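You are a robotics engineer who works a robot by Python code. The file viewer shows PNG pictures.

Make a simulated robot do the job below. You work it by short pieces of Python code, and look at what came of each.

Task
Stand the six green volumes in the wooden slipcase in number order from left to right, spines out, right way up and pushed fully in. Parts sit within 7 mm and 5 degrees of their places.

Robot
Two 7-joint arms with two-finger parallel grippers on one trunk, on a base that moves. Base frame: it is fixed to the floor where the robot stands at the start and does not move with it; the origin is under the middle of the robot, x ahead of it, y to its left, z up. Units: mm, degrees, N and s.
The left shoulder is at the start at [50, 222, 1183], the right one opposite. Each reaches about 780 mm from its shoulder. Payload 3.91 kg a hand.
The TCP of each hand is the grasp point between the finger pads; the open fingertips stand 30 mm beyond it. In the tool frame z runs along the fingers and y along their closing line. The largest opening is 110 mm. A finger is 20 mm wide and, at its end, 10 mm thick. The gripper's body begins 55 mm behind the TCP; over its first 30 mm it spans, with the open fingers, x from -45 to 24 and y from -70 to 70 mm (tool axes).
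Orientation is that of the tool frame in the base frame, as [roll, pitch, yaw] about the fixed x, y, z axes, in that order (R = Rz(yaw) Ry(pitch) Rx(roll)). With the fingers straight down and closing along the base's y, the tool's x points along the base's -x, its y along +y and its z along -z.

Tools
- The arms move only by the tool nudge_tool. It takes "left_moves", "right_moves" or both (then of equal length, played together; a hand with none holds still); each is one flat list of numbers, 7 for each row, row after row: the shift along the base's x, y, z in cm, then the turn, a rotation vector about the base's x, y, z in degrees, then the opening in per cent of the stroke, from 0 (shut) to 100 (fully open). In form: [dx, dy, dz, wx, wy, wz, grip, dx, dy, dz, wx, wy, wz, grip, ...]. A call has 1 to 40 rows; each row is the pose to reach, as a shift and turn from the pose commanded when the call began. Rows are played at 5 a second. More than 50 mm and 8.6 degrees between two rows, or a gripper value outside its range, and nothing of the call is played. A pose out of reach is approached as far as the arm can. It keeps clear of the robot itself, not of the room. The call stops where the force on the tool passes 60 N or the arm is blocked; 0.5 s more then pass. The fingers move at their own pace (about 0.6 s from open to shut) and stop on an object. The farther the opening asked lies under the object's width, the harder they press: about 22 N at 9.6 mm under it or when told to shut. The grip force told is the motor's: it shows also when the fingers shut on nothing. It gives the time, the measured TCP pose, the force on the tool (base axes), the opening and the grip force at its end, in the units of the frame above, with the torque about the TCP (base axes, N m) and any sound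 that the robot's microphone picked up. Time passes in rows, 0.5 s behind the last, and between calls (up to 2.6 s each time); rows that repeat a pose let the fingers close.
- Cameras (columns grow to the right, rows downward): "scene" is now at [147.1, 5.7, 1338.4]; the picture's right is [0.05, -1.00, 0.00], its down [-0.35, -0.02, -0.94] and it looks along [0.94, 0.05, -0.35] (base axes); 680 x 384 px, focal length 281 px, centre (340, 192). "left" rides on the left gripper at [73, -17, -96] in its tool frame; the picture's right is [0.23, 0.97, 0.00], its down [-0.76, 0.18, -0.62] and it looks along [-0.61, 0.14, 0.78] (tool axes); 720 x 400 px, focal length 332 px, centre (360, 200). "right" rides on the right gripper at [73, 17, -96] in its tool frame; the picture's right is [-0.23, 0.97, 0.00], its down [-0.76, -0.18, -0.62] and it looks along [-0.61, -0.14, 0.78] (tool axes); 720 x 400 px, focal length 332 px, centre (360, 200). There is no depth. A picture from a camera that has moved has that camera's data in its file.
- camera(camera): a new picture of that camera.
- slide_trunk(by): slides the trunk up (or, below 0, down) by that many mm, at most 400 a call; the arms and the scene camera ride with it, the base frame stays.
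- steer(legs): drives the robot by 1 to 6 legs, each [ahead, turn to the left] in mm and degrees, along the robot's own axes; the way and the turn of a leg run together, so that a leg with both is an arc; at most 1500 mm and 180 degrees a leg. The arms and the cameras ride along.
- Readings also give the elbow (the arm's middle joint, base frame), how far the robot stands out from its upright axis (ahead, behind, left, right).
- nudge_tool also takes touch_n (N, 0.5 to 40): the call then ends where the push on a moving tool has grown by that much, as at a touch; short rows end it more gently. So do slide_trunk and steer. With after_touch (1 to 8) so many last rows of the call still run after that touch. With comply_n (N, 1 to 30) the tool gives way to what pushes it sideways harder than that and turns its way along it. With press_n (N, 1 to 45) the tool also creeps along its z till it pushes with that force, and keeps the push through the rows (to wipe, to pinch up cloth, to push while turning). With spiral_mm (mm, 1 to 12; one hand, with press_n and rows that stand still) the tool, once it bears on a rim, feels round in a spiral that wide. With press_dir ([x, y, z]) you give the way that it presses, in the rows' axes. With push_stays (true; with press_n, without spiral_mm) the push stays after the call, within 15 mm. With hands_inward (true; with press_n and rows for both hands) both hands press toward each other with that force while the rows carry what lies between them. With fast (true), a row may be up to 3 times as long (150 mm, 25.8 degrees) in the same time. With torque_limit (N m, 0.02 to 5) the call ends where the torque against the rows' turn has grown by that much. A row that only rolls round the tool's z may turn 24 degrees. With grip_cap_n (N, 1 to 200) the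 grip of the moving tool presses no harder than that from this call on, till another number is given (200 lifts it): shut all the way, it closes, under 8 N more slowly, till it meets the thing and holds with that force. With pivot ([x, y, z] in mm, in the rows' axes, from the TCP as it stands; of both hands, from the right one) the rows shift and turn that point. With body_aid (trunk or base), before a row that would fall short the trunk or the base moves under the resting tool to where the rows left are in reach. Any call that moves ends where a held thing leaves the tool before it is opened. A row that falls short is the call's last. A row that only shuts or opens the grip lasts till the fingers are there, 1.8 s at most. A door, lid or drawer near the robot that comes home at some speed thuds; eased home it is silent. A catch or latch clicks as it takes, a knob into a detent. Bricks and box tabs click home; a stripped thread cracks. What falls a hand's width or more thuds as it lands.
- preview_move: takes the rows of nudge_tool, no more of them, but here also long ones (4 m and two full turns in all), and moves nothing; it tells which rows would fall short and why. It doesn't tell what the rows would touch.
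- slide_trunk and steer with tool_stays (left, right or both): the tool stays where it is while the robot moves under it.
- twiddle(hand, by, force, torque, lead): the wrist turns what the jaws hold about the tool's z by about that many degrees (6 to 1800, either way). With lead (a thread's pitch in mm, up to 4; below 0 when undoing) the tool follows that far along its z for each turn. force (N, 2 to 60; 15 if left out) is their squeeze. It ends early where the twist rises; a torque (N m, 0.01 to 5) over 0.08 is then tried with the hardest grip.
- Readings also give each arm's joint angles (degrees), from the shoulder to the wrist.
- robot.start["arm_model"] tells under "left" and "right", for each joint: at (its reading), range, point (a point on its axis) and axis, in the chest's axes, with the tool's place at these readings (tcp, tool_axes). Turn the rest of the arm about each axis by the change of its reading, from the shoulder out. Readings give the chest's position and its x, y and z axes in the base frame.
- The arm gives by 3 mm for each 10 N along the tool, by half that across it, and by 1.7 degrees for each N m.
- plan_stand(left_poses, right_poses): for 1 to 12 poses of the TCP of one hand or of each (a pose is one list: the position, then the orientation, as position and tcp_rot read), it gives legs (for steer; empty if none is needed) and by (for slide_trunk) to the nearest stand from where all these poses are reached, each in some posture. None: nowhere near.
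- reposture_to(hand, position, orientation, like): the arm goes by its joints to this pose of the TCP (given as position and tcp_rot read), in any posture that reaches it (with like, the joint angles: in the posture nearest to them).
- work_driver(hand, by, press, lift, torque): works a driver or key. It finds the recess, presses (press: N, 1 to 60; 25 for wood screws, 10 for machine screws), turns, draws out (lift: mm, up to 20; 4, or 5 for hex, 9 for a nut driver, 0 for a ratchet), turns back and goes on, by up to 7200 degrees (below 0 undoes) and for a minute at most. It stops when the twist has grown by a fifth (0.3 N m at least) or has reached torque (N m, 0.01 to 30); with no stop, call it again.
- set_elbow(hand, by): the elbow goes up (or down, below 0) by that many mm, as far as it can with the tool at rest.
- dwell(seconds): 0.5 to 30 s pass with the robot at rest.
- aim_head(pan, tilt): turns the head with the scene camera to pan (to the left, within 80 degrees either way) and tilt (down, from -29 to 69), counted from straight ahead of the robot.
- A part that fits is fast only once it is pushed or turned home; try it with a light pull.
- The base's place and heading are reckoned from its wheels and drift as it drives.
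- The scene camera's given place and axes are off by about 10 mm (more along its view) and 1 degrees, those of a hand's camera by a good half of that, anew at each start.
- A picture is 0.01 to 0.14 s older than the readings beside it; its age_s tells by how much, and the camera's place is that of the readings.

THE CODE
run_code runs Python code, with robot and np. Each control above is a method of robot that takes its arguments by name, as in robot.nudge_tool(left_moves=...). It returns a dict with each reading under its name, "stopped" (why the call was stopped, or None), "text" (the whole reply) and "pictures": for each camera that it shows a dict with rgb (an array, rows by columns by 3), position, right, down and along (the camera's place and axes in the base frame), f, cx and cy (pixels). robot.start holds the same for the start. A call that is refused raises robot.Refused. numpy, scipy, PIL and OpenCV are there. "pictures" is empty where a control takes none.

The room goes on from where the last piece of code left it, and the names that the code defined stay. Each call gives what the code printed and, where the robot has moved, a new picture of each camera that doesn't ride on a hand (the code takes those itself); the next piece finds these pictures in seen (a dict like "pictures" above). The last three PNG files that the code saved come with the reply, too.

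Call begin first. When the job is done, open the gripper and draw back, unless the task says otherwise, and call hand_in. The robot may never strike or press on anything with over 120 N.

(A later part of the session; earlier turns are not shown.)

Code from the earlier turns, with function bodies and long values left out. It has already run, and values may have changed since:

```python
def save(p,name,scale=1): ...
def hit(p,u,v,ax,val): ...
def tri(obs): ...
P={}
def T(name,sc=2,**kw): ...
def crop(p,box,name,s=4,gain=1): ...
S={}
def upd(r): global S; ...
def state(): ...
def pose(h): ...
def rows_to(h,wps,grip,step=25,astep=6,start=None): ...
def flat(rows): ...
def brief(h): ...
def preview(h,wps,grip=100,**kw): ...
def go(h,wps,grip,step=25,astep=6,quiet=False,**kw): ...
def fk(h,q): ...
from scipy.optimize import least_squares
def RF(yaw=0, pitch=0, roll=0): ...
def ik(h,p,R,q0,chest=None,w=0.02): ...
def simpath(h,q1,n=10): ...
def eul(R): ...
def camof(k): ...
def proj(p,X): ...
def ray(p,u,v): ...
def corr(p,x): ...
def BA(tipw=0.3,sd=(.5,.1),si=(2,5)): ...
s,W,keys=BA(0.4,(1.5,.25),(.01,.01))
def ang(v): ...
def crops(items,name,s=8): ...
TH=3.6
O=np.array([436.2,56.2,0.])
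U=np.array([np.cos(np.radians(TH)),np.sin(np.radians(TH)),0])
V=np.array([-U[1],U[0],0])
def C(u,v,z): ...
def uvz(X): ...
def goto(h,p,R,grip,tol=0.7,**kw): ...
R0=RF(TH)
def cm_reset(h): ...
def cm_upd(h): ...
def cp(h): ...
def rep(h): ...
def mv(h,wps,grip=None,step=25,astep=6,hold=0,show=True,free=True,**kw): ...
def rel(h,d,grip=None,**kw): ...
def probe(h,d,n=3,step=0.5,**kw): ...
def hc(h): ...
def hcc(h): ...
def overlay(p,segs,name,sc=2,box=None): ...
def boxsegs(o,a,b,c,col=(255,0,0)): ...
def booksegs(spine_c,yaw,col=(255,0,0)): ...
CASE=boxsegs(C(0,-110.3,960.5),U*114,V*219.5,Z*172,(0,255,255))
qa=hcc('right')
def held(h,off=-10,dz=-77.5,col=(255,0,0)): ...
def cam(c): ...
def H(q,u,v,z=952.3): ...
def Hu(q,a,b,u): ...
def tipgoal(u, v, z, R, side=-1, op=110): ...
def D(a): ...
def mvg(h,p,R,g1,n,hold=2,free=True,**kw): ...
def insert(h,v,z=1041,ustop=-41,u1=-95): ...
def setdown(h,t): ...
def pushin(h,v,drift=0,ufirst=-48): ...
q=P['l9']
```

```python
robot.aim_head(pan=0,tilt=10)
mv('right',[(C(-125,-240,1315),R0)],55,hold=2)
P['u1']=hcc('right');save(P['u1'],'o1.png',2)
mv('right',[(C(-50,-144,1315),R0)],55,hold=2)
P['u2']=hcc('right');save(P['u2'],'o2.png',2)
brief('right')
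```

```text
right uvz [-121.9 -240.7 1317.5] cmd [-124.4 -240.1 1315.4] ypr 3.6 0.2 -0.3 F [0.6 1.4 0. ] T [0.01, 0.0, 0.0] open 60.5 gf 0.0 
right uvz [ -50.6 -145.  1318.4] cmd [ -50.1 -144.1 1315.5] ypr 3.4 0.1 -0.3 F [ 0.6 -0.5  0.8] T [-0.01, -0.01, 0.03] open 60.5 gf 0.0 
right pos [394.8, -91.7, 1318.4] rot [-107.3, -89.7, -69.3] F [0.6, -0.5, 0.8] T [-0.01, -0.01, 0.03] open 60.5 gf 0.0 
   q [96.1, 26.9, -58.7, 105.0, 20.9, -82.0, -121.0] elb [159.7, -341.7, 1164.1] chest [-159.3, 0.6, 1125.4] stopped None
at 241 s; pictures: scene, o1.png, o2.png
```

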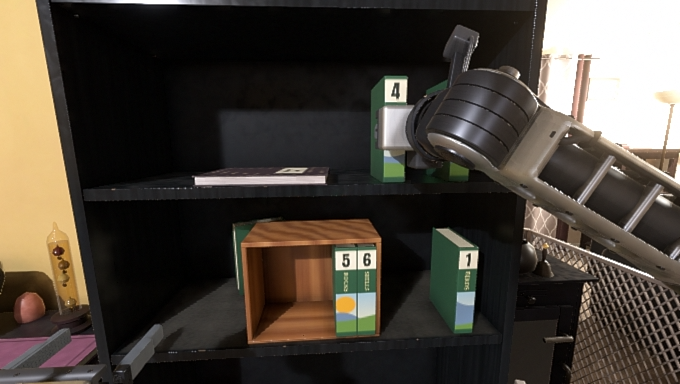

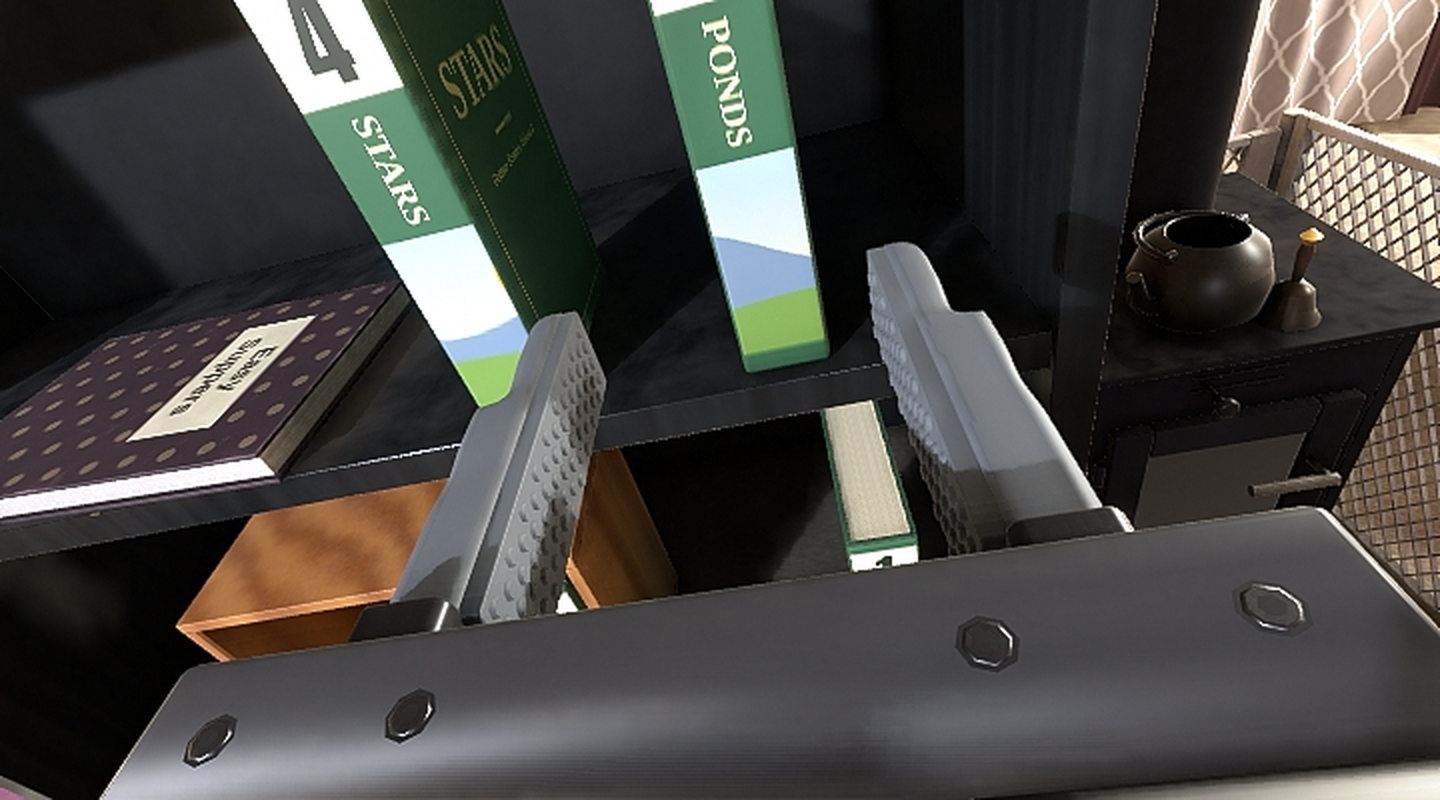

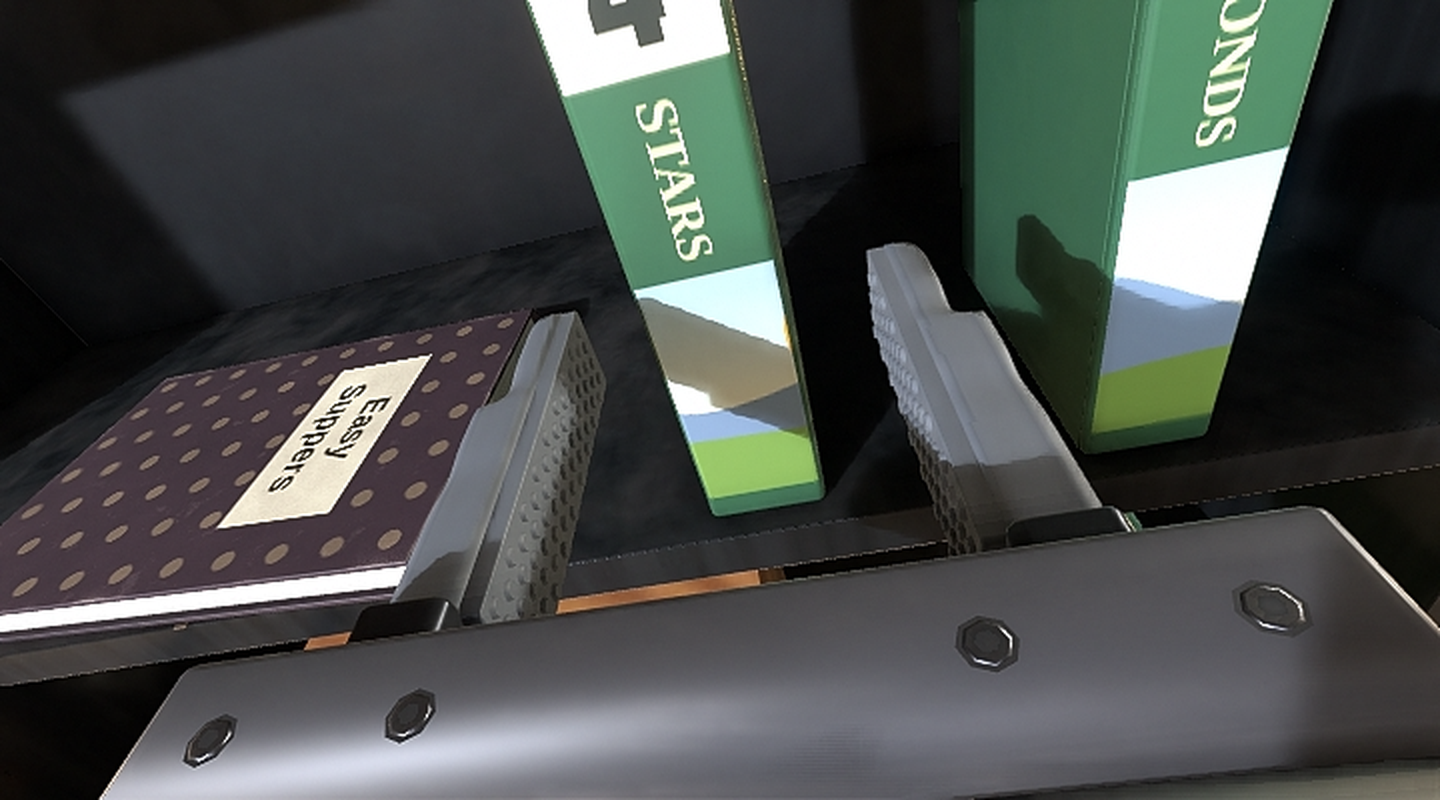

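```python
def TT(name,**kw):
    X,e=tri([(P[k],v[0]/2,v[1]/2) for k,v in kw.items()]); print(name,uvz(X),np.array(e).round(1).tolist()); return uvz(X)
b3l=TT('b3BL',u1=(746,374),u2=(1084,455));b3r=TT('b3BR',u1=(830,357),u2=(1207,436))
a=TT('b4L',u1=(383,245),u2=(635,290));b=TT('b4R',u1=(472,223),u2=(772,260))
TT('b4L2',u1=(304,114),u2=(564,97));TT('b4R2',u1=(404,86),u2=(732,53))
print(Hu(P['u2'],714,517,a[0]),Hu(P['u2'],824,498,a[0]))
# reference: the same marks on volume 6 while it stood gripped
print('ref b6',Hu(qa,525,199,-1.5),Hu(qa,769,141,-1.5),Hu(qa,822,423,-1.5))
```

```text
b3BL [  -2.1 -230.8 1234. ] [[0.3, -1.1], [-0.4, 1.5]]
b3BR [  -1.5 -264.4 1233.8] [[0.1, -0.6], [-0.2, 0.9]]
b4L [  -6.9 -122.2 1318. ] [[0.0, -0.5], [-0.1, 0.7]]
b4R [  -5.4 -154.3 1317.7] [[0.0, -0.2], [-0.0, 0.3]]
b4L2 [  -7.6 -121.9 1361.4] [[0.0, 0.0], [-0.0, -0.0]]
b4R2 [  -6.8 -154.7 1361.5] [[0.1, 0.2], [-0.0, -0.3]]
[  -6.9 -122.1 1238.9] [  -6.9 -155.6 1239.6]
ref b6 [  -1.5 -167.4 1077.7] [  -1.5 -199.5 1077.8] [  -1.5 -199.8 1031.3]
at 241 s; pictures: none, as the robot has not moved
```

```python
mv('right',[(C(-40,-138.5,1314),R0)],55,step=10)
mv('right',[(C(3,-138.5,1314),R0)],55,step=8,hold=1)
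mvg('right',cp('right')[0],R0,27,7,free=False)
rel('right',[0,0,0],0,hold=3,free=False)
P['g4']=hcc('right');save(P['g4'],'o1.png',2)
rel('right',[0,0,11],0,step=3,hold=2)
mv('right',[(C(-145,-138.5,1325),R0)],step=15)
preview('right',[(C(-145,-130,1100),R0),(C(-140,-15,1041),R0)],0)
```

```text
right uvz [ -40.2 -138.4 1315.1] cmd [ -40.  -138.5 1314.2] ypr 3.5 0.1 -0.3 F [ 0.2  0.7 -0.1] T [-0.02, 0.05, 0.0] open 60.5 gf 0.1 
right uvz [   2.9 -138.6 1315.1] cmd [   3.  -138.5 1314.2] ypr 3.4 0.1 -0.3 F [ 0.1 -0.4  0.5] T [0.01, 0.03, -0.04] open 60.5 gf 0.0 
right uvz [   2.4 -138.5 1313.8] cmd [   3.  -138.5 1314.2] ypr 3.3 0.1 0.3 F [0.6 0.6 0. ] T [0.04, 0.0, -0.02] open 35.8 gf 13.9 
right uvz [   2.4 -138.5 1313.8] cmd [   3.  -138.5 1314.2] ypr 3.5 0.1 0.2 F [-0.1  0.  -1. ] T [-0.01, -0.05, -0.01] open 35.8 gf 21.9 
right uvz [   2.8 -138.8 1325.4] cmd [   3.  -138.6 1325.2] ypr 3.5 0.2 0.2 F [-0.5  0.2 -4.4] T [0.01, 0.27, -0.02] open 35.8 gf 21.6 
right uvz [-145.9 -137.7 1324.2] cmd [-145.1 -138.4 1324.9] ypr 3.4 0.1 0.3 F [ 0.4  0.8 -5.4] T [-0.02, 0.28, 0.01] open 35.8 gf 21.9 
every row is in reach
at 251 s; pictures: scene, o1.png
```

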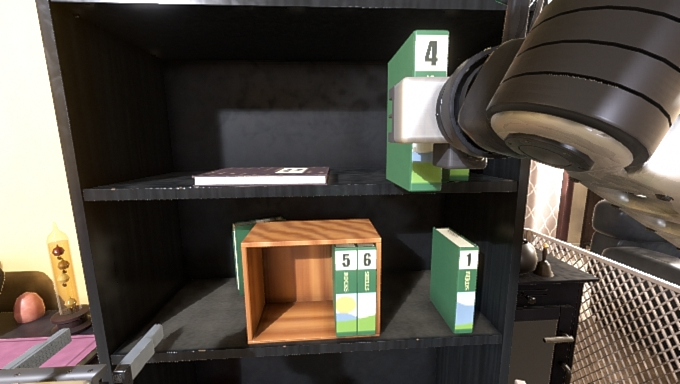

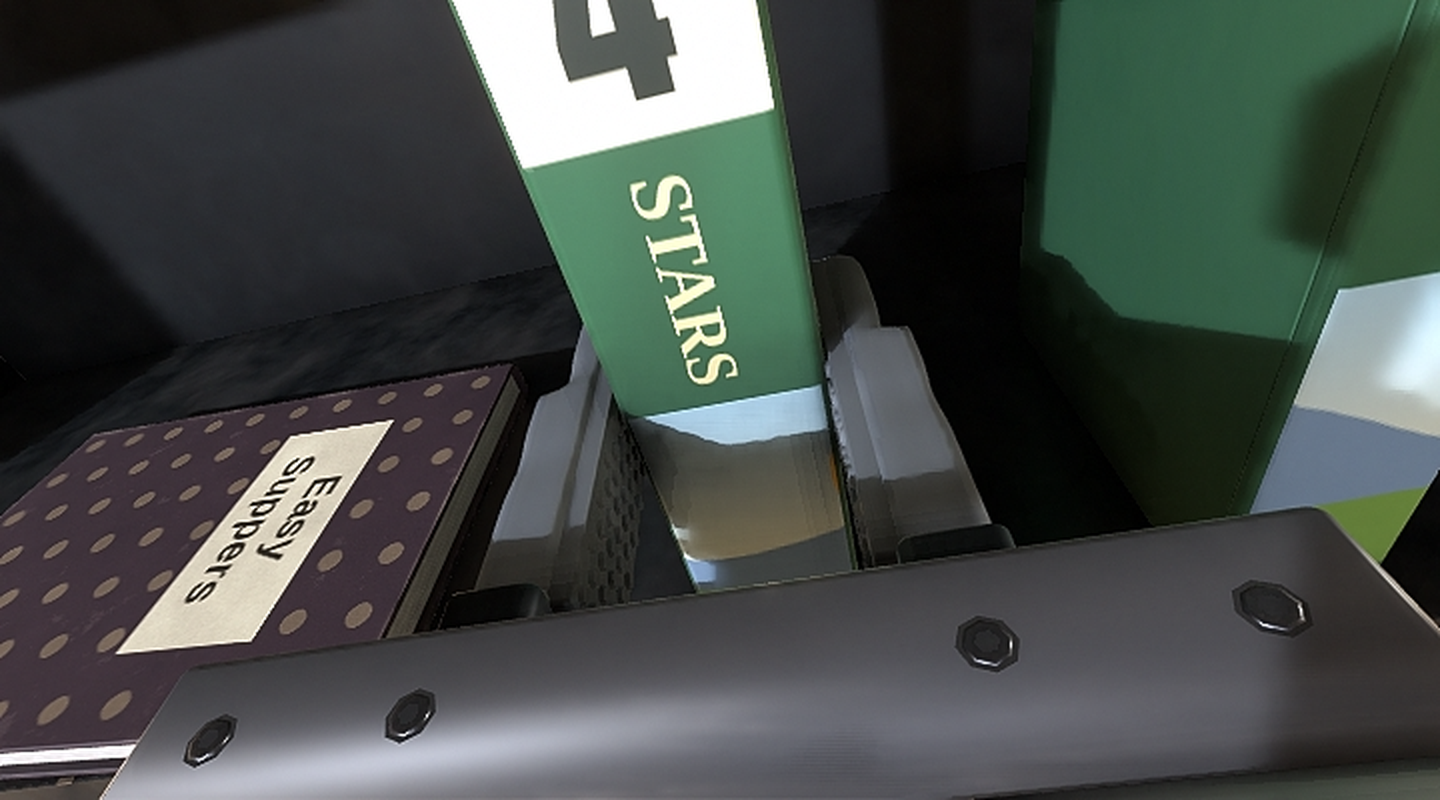

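```python
robot.aim_head(pan=0,tilt=22)
mv('right',[(C(-145,-130,1100),R0),(C(-140,-12,1041),R0)],step=15)
mv('left',[(C(-110,200,1070),RF(TH-60,-15))],100)
mv('right',[(C(-128,-12,1041),R0)],step=8,hold=2)
BT=35.8
q=hcc('left');P['s4']=q;overlay(q,held('right')+CASE,'o1.png')
overlay(q,held('right')+CASE,'o2.png',5,(300,30,560,300))
brief('left')
```

```text
right uvz [-139.7  -12.2 1042.6] cmd [-140.   -12.  1041.2] ypr 3.5 0.1 0.3 F [-0.7  0.3 -4.8] T [-0.03, 0.25, 0.0] open 35.8 gf 22.3 
left uvz [-108.7  199.  1069.3] cmd [-109.7  199.8 1069.9] ypr -56.1 -15.0 -0.2 F [-0.8 -0.4  0. ] T [0.01, 0.02, 0.0] open 110.0 gf 0.1 
right uvz [-128.5  -10.8 1041.9] cmd [-128.1  -11.8 1041.1] ypr 3.5 0.2 0.2 F [-0.4 -0.2 -4.5] T [-0.01, 0.26, 0.03] open 35.8 gf 22.0 
left pos [315.4, 248.5, 1067.4] rot [-0.8, -75.0, 124.4] F [-0.1, -0.2, 0.3] T [-0.01, -0.01, 0.02] open 110.0 gf 0.1 
   q [48.8, 79.1, -64.1, 106.4, -149.3, -39.7, 48.7] elb [-47.9, 511.1, 1082.8] chest [-158.9, 0.9, 1125.4] stopped None
at 262 s; pictures: scene, o1.png, o2.png
```

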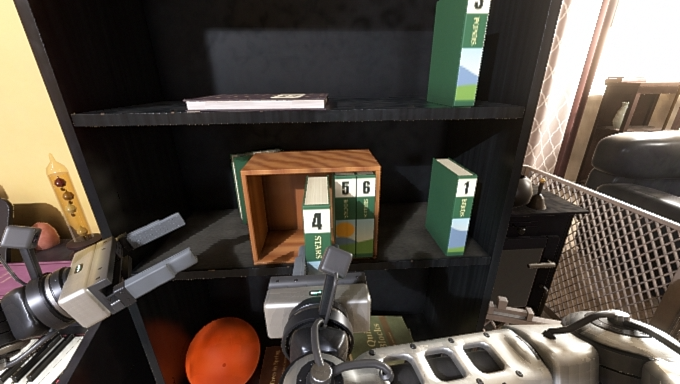

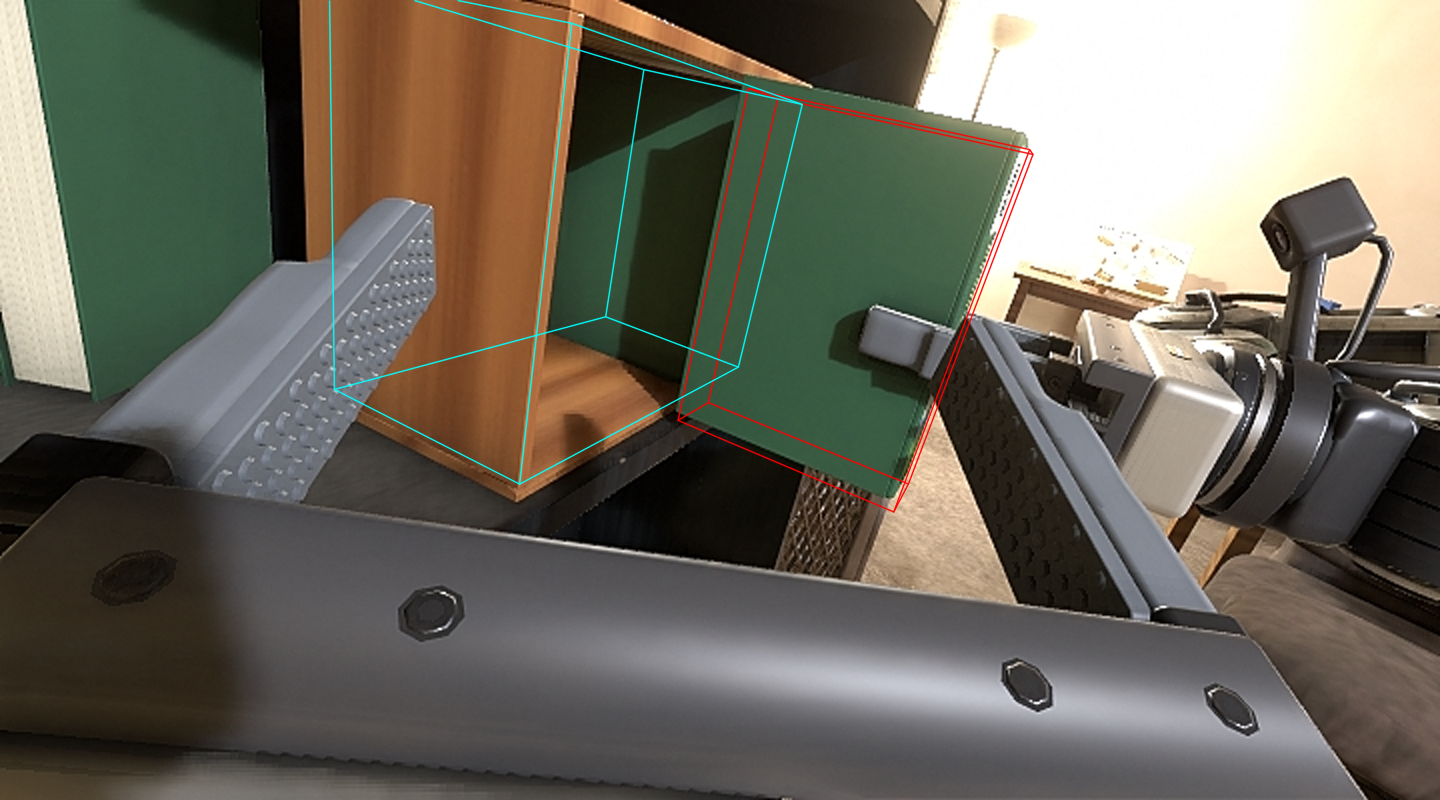

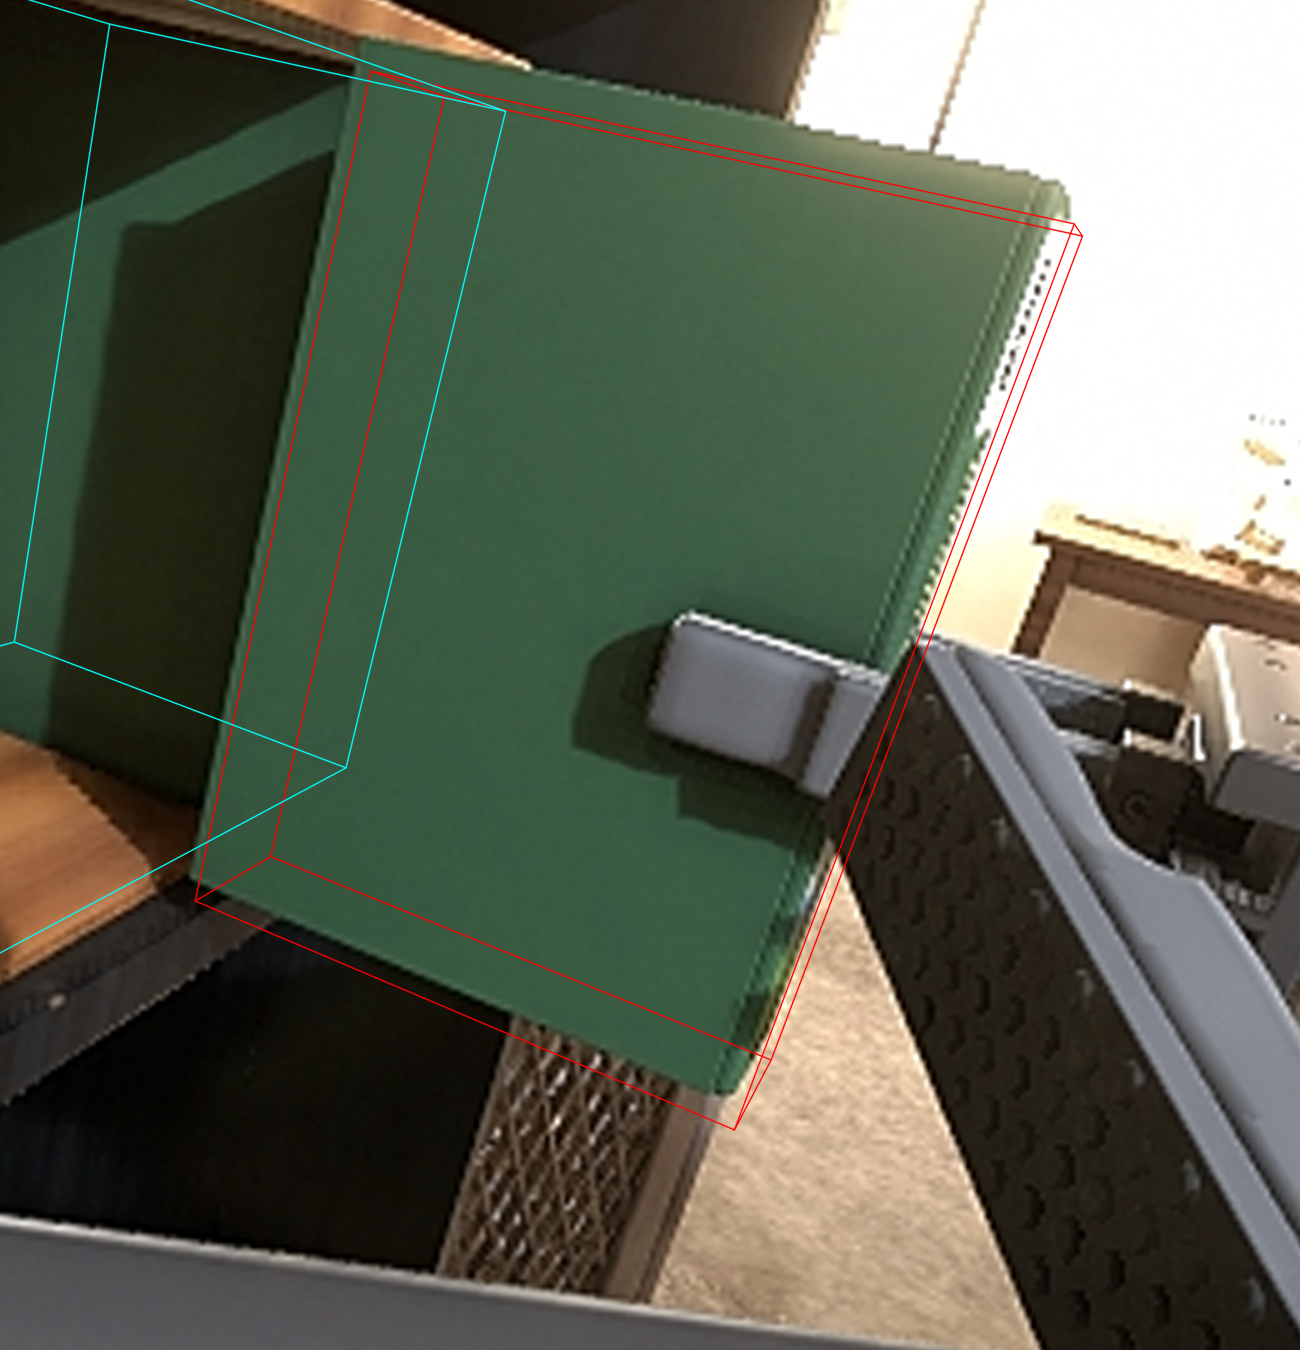

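```python
def Hv(q,a,b,v):
    o,d=ray(q,a/2,b/2);t=(v-(o-O)@V)/(d@V);return uvz(o+t*d)
def refine(q,pts):
    def f(x):
        qq=corr(q,x);return np.concatenate([(proj(qq,X)-np.array(uv)/2)/0.5 for X,uv in pts]+[x/np.array([2,2,2,.3,.3,.3])])
    s=least_squares(f,np.zeros(6));print('refine',s.x.round(2).tolist(),np.abs(s.fun[:-6]).max().round(1)/2);return corr(q,s.x)
q=P['s4']
q2=refine(q,[(W['cBL'],(518,503)),(W['iTL'],(583,14)),(W['cTR'],(813,86))])
for qq in (q,q2):
    print([Hv(qq,2*(300+x/5),2*(30+y/5),-11+18).tolist() and Hv(qq,2*(300+x/5),2*(30+y/5),7).round(1).tolist() for x,y in [(359,39),(191,876),(1045,180),(722,1095)]])
print(uvz(W['cBL']),uvz(W['iTL']),uvz(W['cTR']))
```

```text
refine [-5.58, 3.07, 1.7, 0.06, 0.04, 0.49] 0.65
[[-13.9, 7.0, 1134.2], [-15.3, 7.0, 969.3], [-131.8, 7.0, 1134.6], [-133.8, 7.0, 970.0]]
[[-10.2, 7.0, 1130.2], [-10.2, 7.0, 964.4], [-128.6, 7.0, 1129.8], [-129.3, 7.0, 964.0]]
[ -0.1 117.3 953.2] [   0.3  109.7 1131.7] [   1.1 -117.5 1140.3]
at 262 s; pictures: none, as the robot has not moved
```

```python
mv('right',[(C(-126,-14,1038.5),R0)],step=2,hold=1)
if insert('right',-14,1038.5,u1=-100):
    probe('right',-14*V,n=5)
    q=hcc('left');overlay(q,CASE,'o1.png')
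    q=hcc('right');overlay(q,CASE,'o2.png')
```

```text
right uvz [-125.7  -13.8 1039.8] cmd [-126.   -14.  1038.7] ypr 3.5 0.1 -0.3 F [ 0.5 -0.  -4.7] T [-0.02, 0.28, 0.01] open 35.8 gf 21.8 
right uvz [-101.9  -14.  1038.4] cmd [-100.3  -14.  1038.5] ypr 3.5 0.1 -0.2 F [ 0.2 -1.  -5.3] T [-0.02, 0.27, -0.01] open 35.8 gf 21.7 
right uvz [ -40.9  -12.7 1037.7] cmd [ -41.   -13.8 1038.4] ypr 3.6 0.1 -0.2 F [ 0.1 -0.2 -5.4] T [0.01, 0.27, -0.05] open 35.8 gf 21.9 
right uvz [ -43.   -21.3 1037.2] cmd [ -41.   -21.3 1038.4] ypr 4.2 -0.4 0.1 F [-0.4  2.4 -5.4] T [-0.01, 0.24, 0.18] open 35.8 gf 21.8 STOP
  >> ["stopped in row 24 (right hand): the force on the tool changed by as much as was asked; the commanded pose now lies on the row's line, as far along as the tool got"]
at 276 s; pictures: scene, o1.png, o2.png
```

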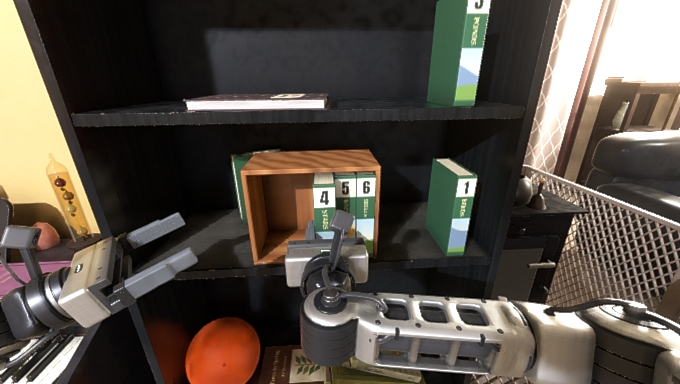

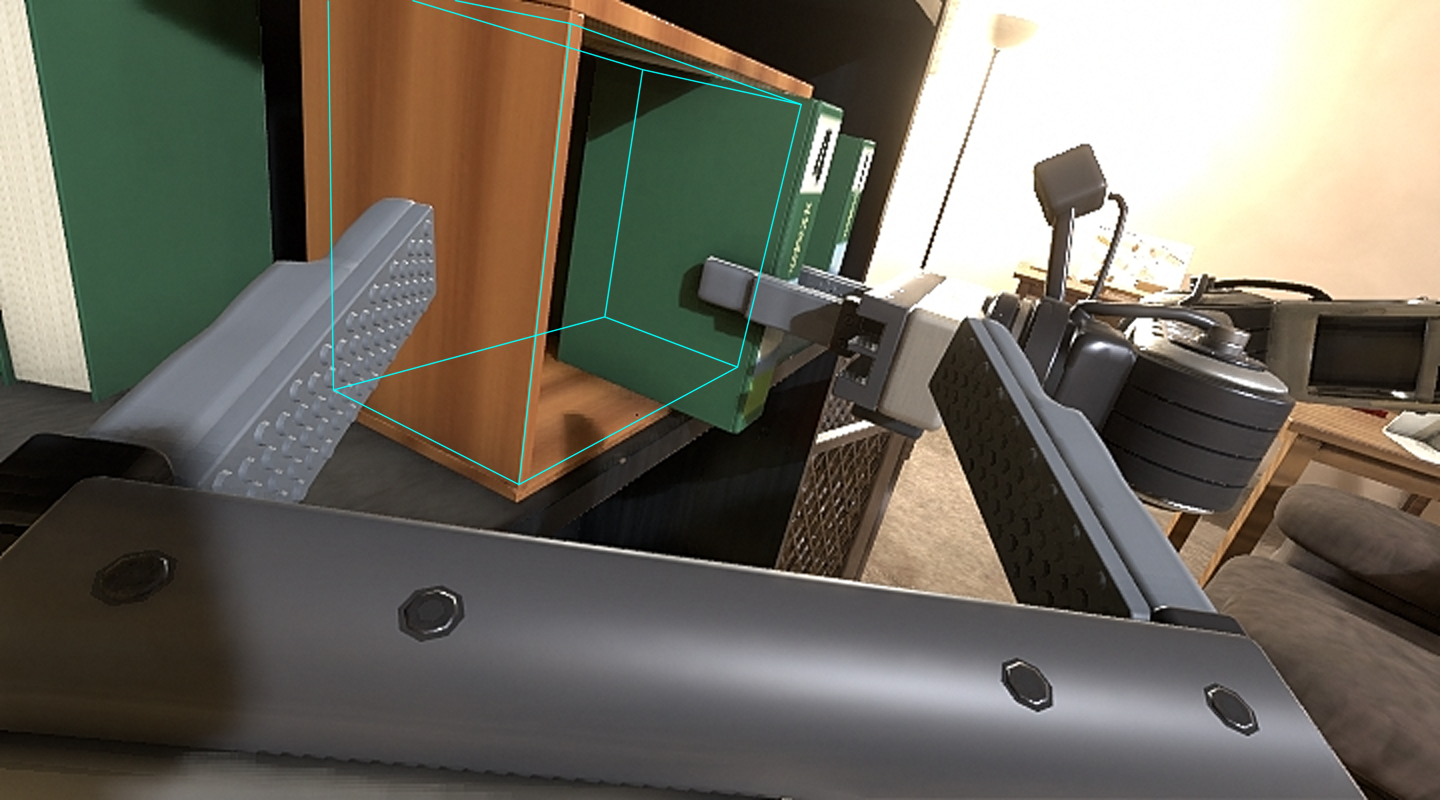

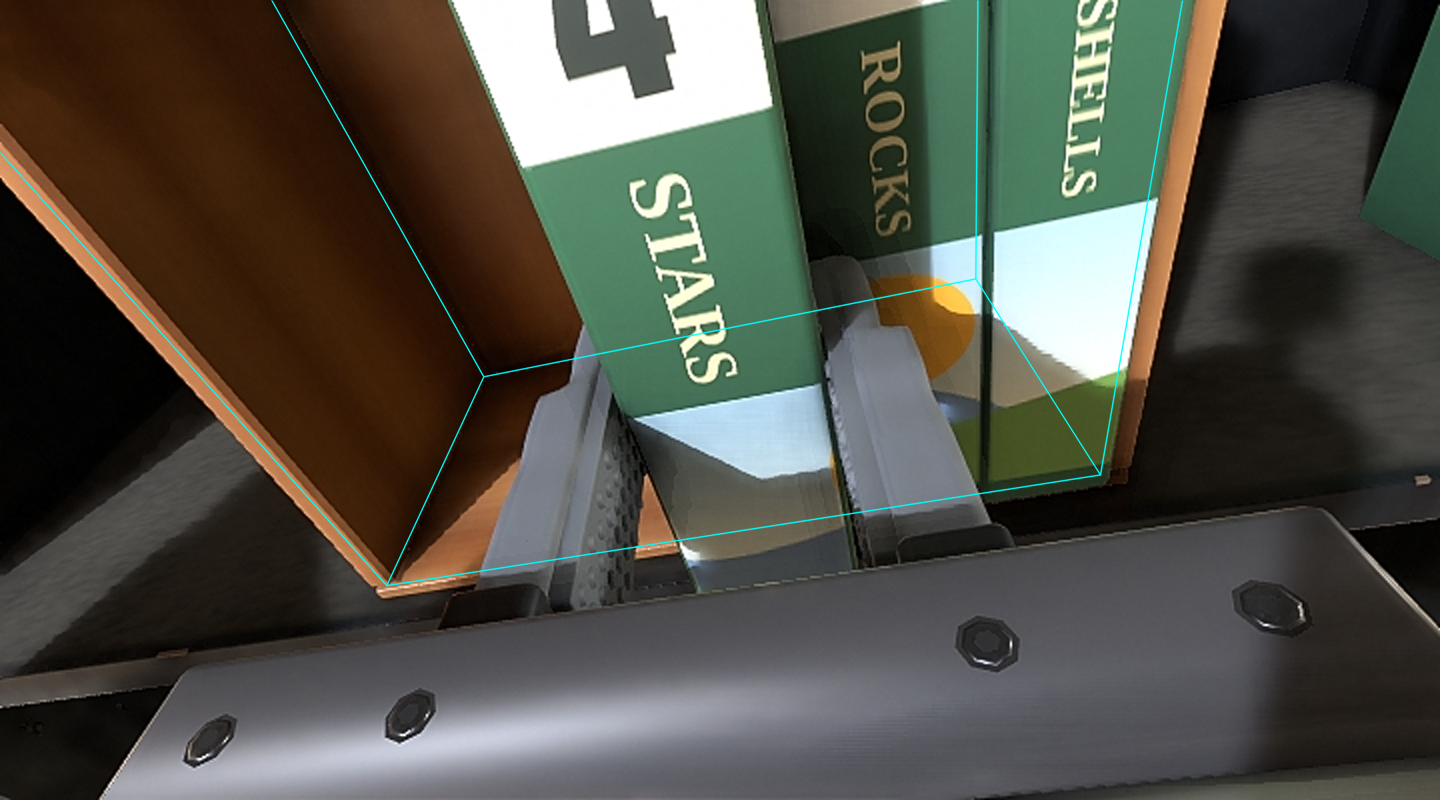

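```python
setdown('right',35.8)
pushin('right',-19,-1.5)
mv('right',[(C(-125,-20,1040),R0)],55)
q=hcc('right');overlay(q,CASE,'o1.png')
q=hcc('left');overlay(q,CASE,'o3.png')
mv('right',[(C(-130,-150,1100),R0),(C(-130,-247,1316),R0),(C(-48,-247,1316),R0)],55,hold=2)
P['u3']=hcc('right');save(P['u3'],'o2.png',2)
```

```text
right uvz [ -43.   -21.1 1036.6] cmd [ -41.   -21.3 1036.6] ypr 4.2 -0.2 0.0 F [-0.6  2.2 -4.5] T [0.01, 0.15, 0.24] open 35.8 gf 21.5 STOP
  >> ["stopped in row 7 (right hand): the force on the tool changed by as much as was asked; the commanded pose now lies on the row's line, as far along as the tool got"]
right uvz [ -42.8  -21.4 1036.6] cmd [ -41.   -21.3 1035.9] ypr 4.3 -0.4 0.1 F [-1.4  3.2 -1.9] T [0.04, 0.21, 0.34] open 35.8 gf 21.5 
right uvz [ -41.7  -24.1 1036.6] cmd [ -41.1  -23.2 1036.4] ypr 3.9 -0.4 0.1 F [-0.  -0.5 -0.3] T [0.01, -0.01, 0.04] open 48.0 gf 0.0 
right uvz [ -96.7  -18.6 1014.8] cmd [ -95.3  -18.9 1014.9] ypr 3.9 -0.3 0.0 F [ 0.3  0.1 -0.5] T [0.0, 0.01, 0.02] open 0.0 gf 17.4 
right uvz [ -49.3  -20.2 1015.8] cmd [ -48.2  -20.4 1015.2] ypr 3.8 -0.2 0.0 F [-2.  -0.4  0.7] T [0.02, -0.01, 0.0] open 0.0 gf 17.1 
right uvz [ -38.5  -19.2 1015.8] cmd [ -38.5  -20.5 1015.1] ypr 3.6 -0.4 0.0 F [-3.2 -0.6  1.2] T [0.0, -0.01, -0.01] open 0.0 gf 17.3 STOP
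  >> ["stopped in row 18 (right hand): the force on the tool changed by as much as was asked; the commanded pose now lies on the row's line, as far along as the tool got"]
right uvz [-125.3  -18.6 1039.8] cmd [-125.1  -19.7 1040. ] ypr 3.4 0.2 0.0 F [0.5 0.5 0.3] T [-0.02, 0.01, 0.04] open 60.8 gf 0.0 
right uvz [ -47.  -246.4 1315.5] cmd [ -47.7 -246.9 1315.9] ypr 3.5 0.2 0.0 F [-0.3 -0.4 -0.4] T [0.0, 0.0, 0.05] open 60.8 gf 0.1
at 299 s; pictures: scene, o1.png, o3.png, o2.png
```

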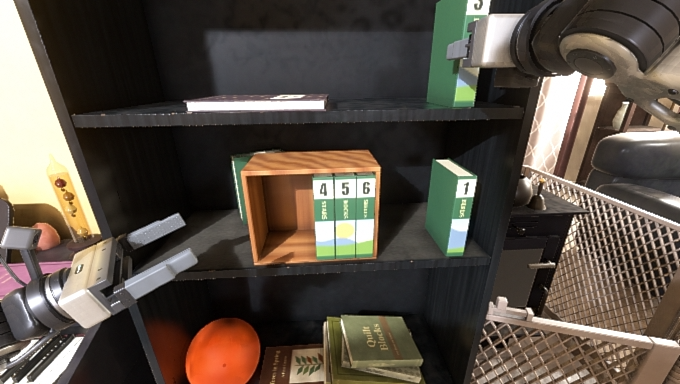

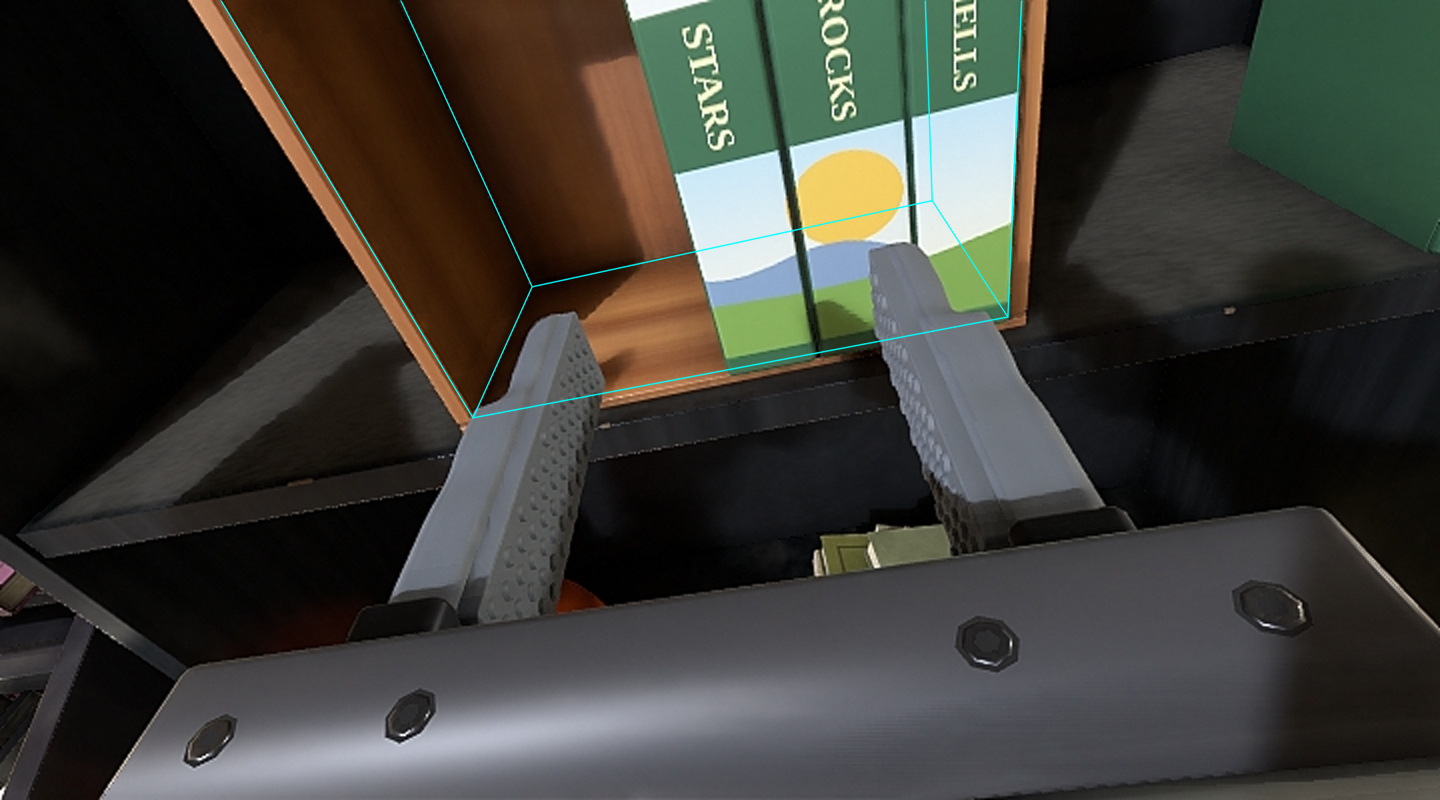

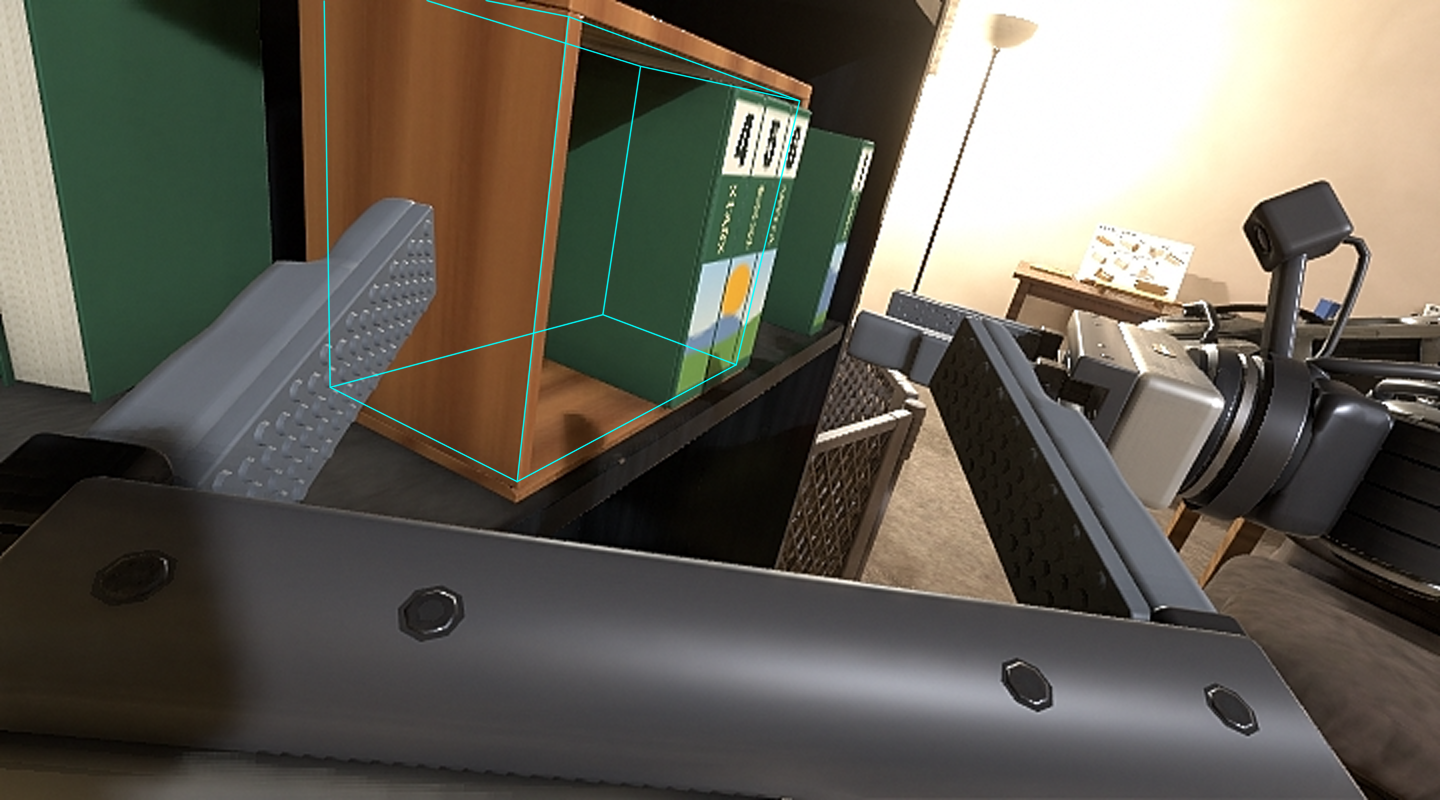

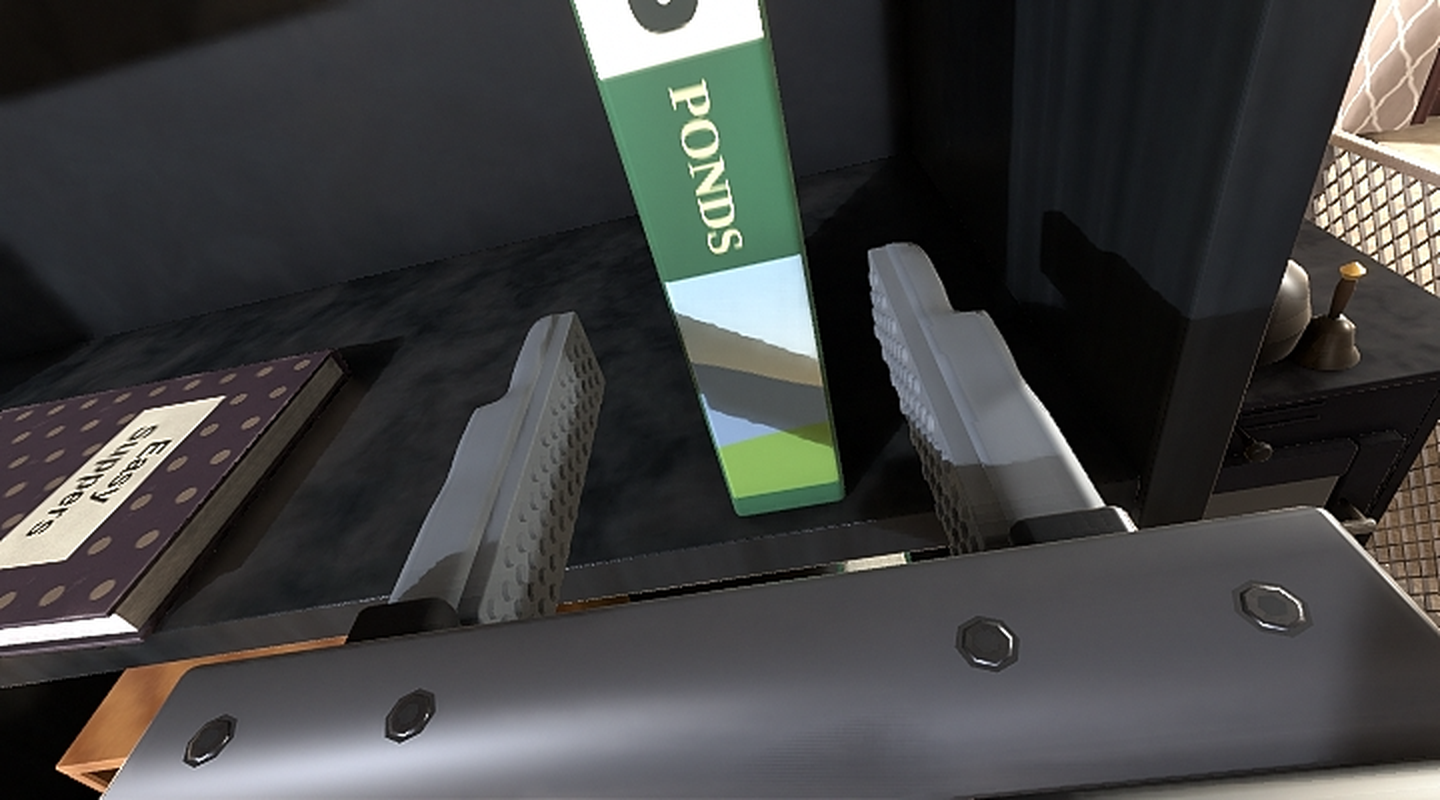

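```python
a=H(P['u3'],737,517,1239);b=H(P['u3'],845,498,1239);print(a,b);c=(a+b)/2
mv('right',[(C(-35,c[1],1316.5),R0)],55,step=10)
mv('right',[(C(c[0]+8,c[1],1316.5),R0)],55,step=8,hold=1)
mvg('right',cp('right')[0],R0,26,7,free=False)
rel('right',[0,0,0],0,hold=3,free=False)
P['g3']=hcc('right');save(P['g3'],'o1.png',2)
rel('right',[0,0,11],0,step=3,hold=2)
mv('right',[(C(-145,c[1],1327),R0)],step=15)
mv('right',[(C(-145,-130,1100),R0),(C(-140,22,1041),R0)],step=15)
mv('right',[(C(-128,22,1040.5),R0)],step=8,hold=2)
BT=S['right_opening']
q=hcc('left');P['s3']=q;overlay(q,held('right',-8)+CASE,'o2.png')
```

```text
[  -3.7 -232.3 1239. ] [  -2.9 -265.3 1239. ]
right uvz [ -33.2 -247.7 1317.9] cmd [ -34.6 -248.7 1316.7] ypr 3.4 0.2 0.1 F [0.7 0.4 0.4] T [0.01, 0.03, 0.0] open 60.8 gf 0.1 
right uvz [   6.5 -249.  1317.5] cmd [   5.1 -248.9 1316.7] ypr 3.6 0.2 0.0 F [-0.1 -1.2 -0.4] T [-0.02, -0.01, 0.0] open 60.8 gf 0.0 
right uvz [   6.3 -249.2 1317.3] cmd [   5.1 -248.9 1316.7] ypr 3.4 -0.3 0.0 F [0.2 0.7 0.4] T [0.04, 0.02, 0.01] open 33.9 gf 11.2 
right uvz [   4.4 -250.4 1317.2] cmd [   5.1 -248.9 1316.7] ypr 3.6 -0.2 -0.0 F [0.2 2.1 0.3] T [0.08, -0.01, 0.09] open 33.9 gf 21.5 
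right uvz [   5.  -250.  1326.3] cmd [   5.1 -249.  1327.5] ypr 3.7 -0.1 0.0 F [ 0.4  1.3 -5.6] T [-0.01, 0.22, 0.03] open 33.9 gf 22.5 
right uvz [-146.4 -248.3 1325.7] cmd [-145.2 -248.8 1326.8] ypr 3.5 -0.0 0.0 F [-0.4  0.6 -4.7] T [0.0, 0.22, 0.0] open 33.9 gf 21.6 
right uvz [-140.9   21.8 1039.9] cmd [-140.1   22.  1040.8] ypr 3.5 -0.1 0.1 F [-0.  -0.1 -4.1] T [-0.03, 0.25, 0.0] open 33.9 gf 21.9 
right uvz [-128.8   22.  1041.2] cmd [-128.1   22.  1040.6] ypr 3.6 -0.1 0.0 F [-0.6  0.  -4.5] T [-0.02, 0.23, -0.03] open 33.9 gf 21.7
at 316 s; pictures: scene, o1.png, o2.png
```

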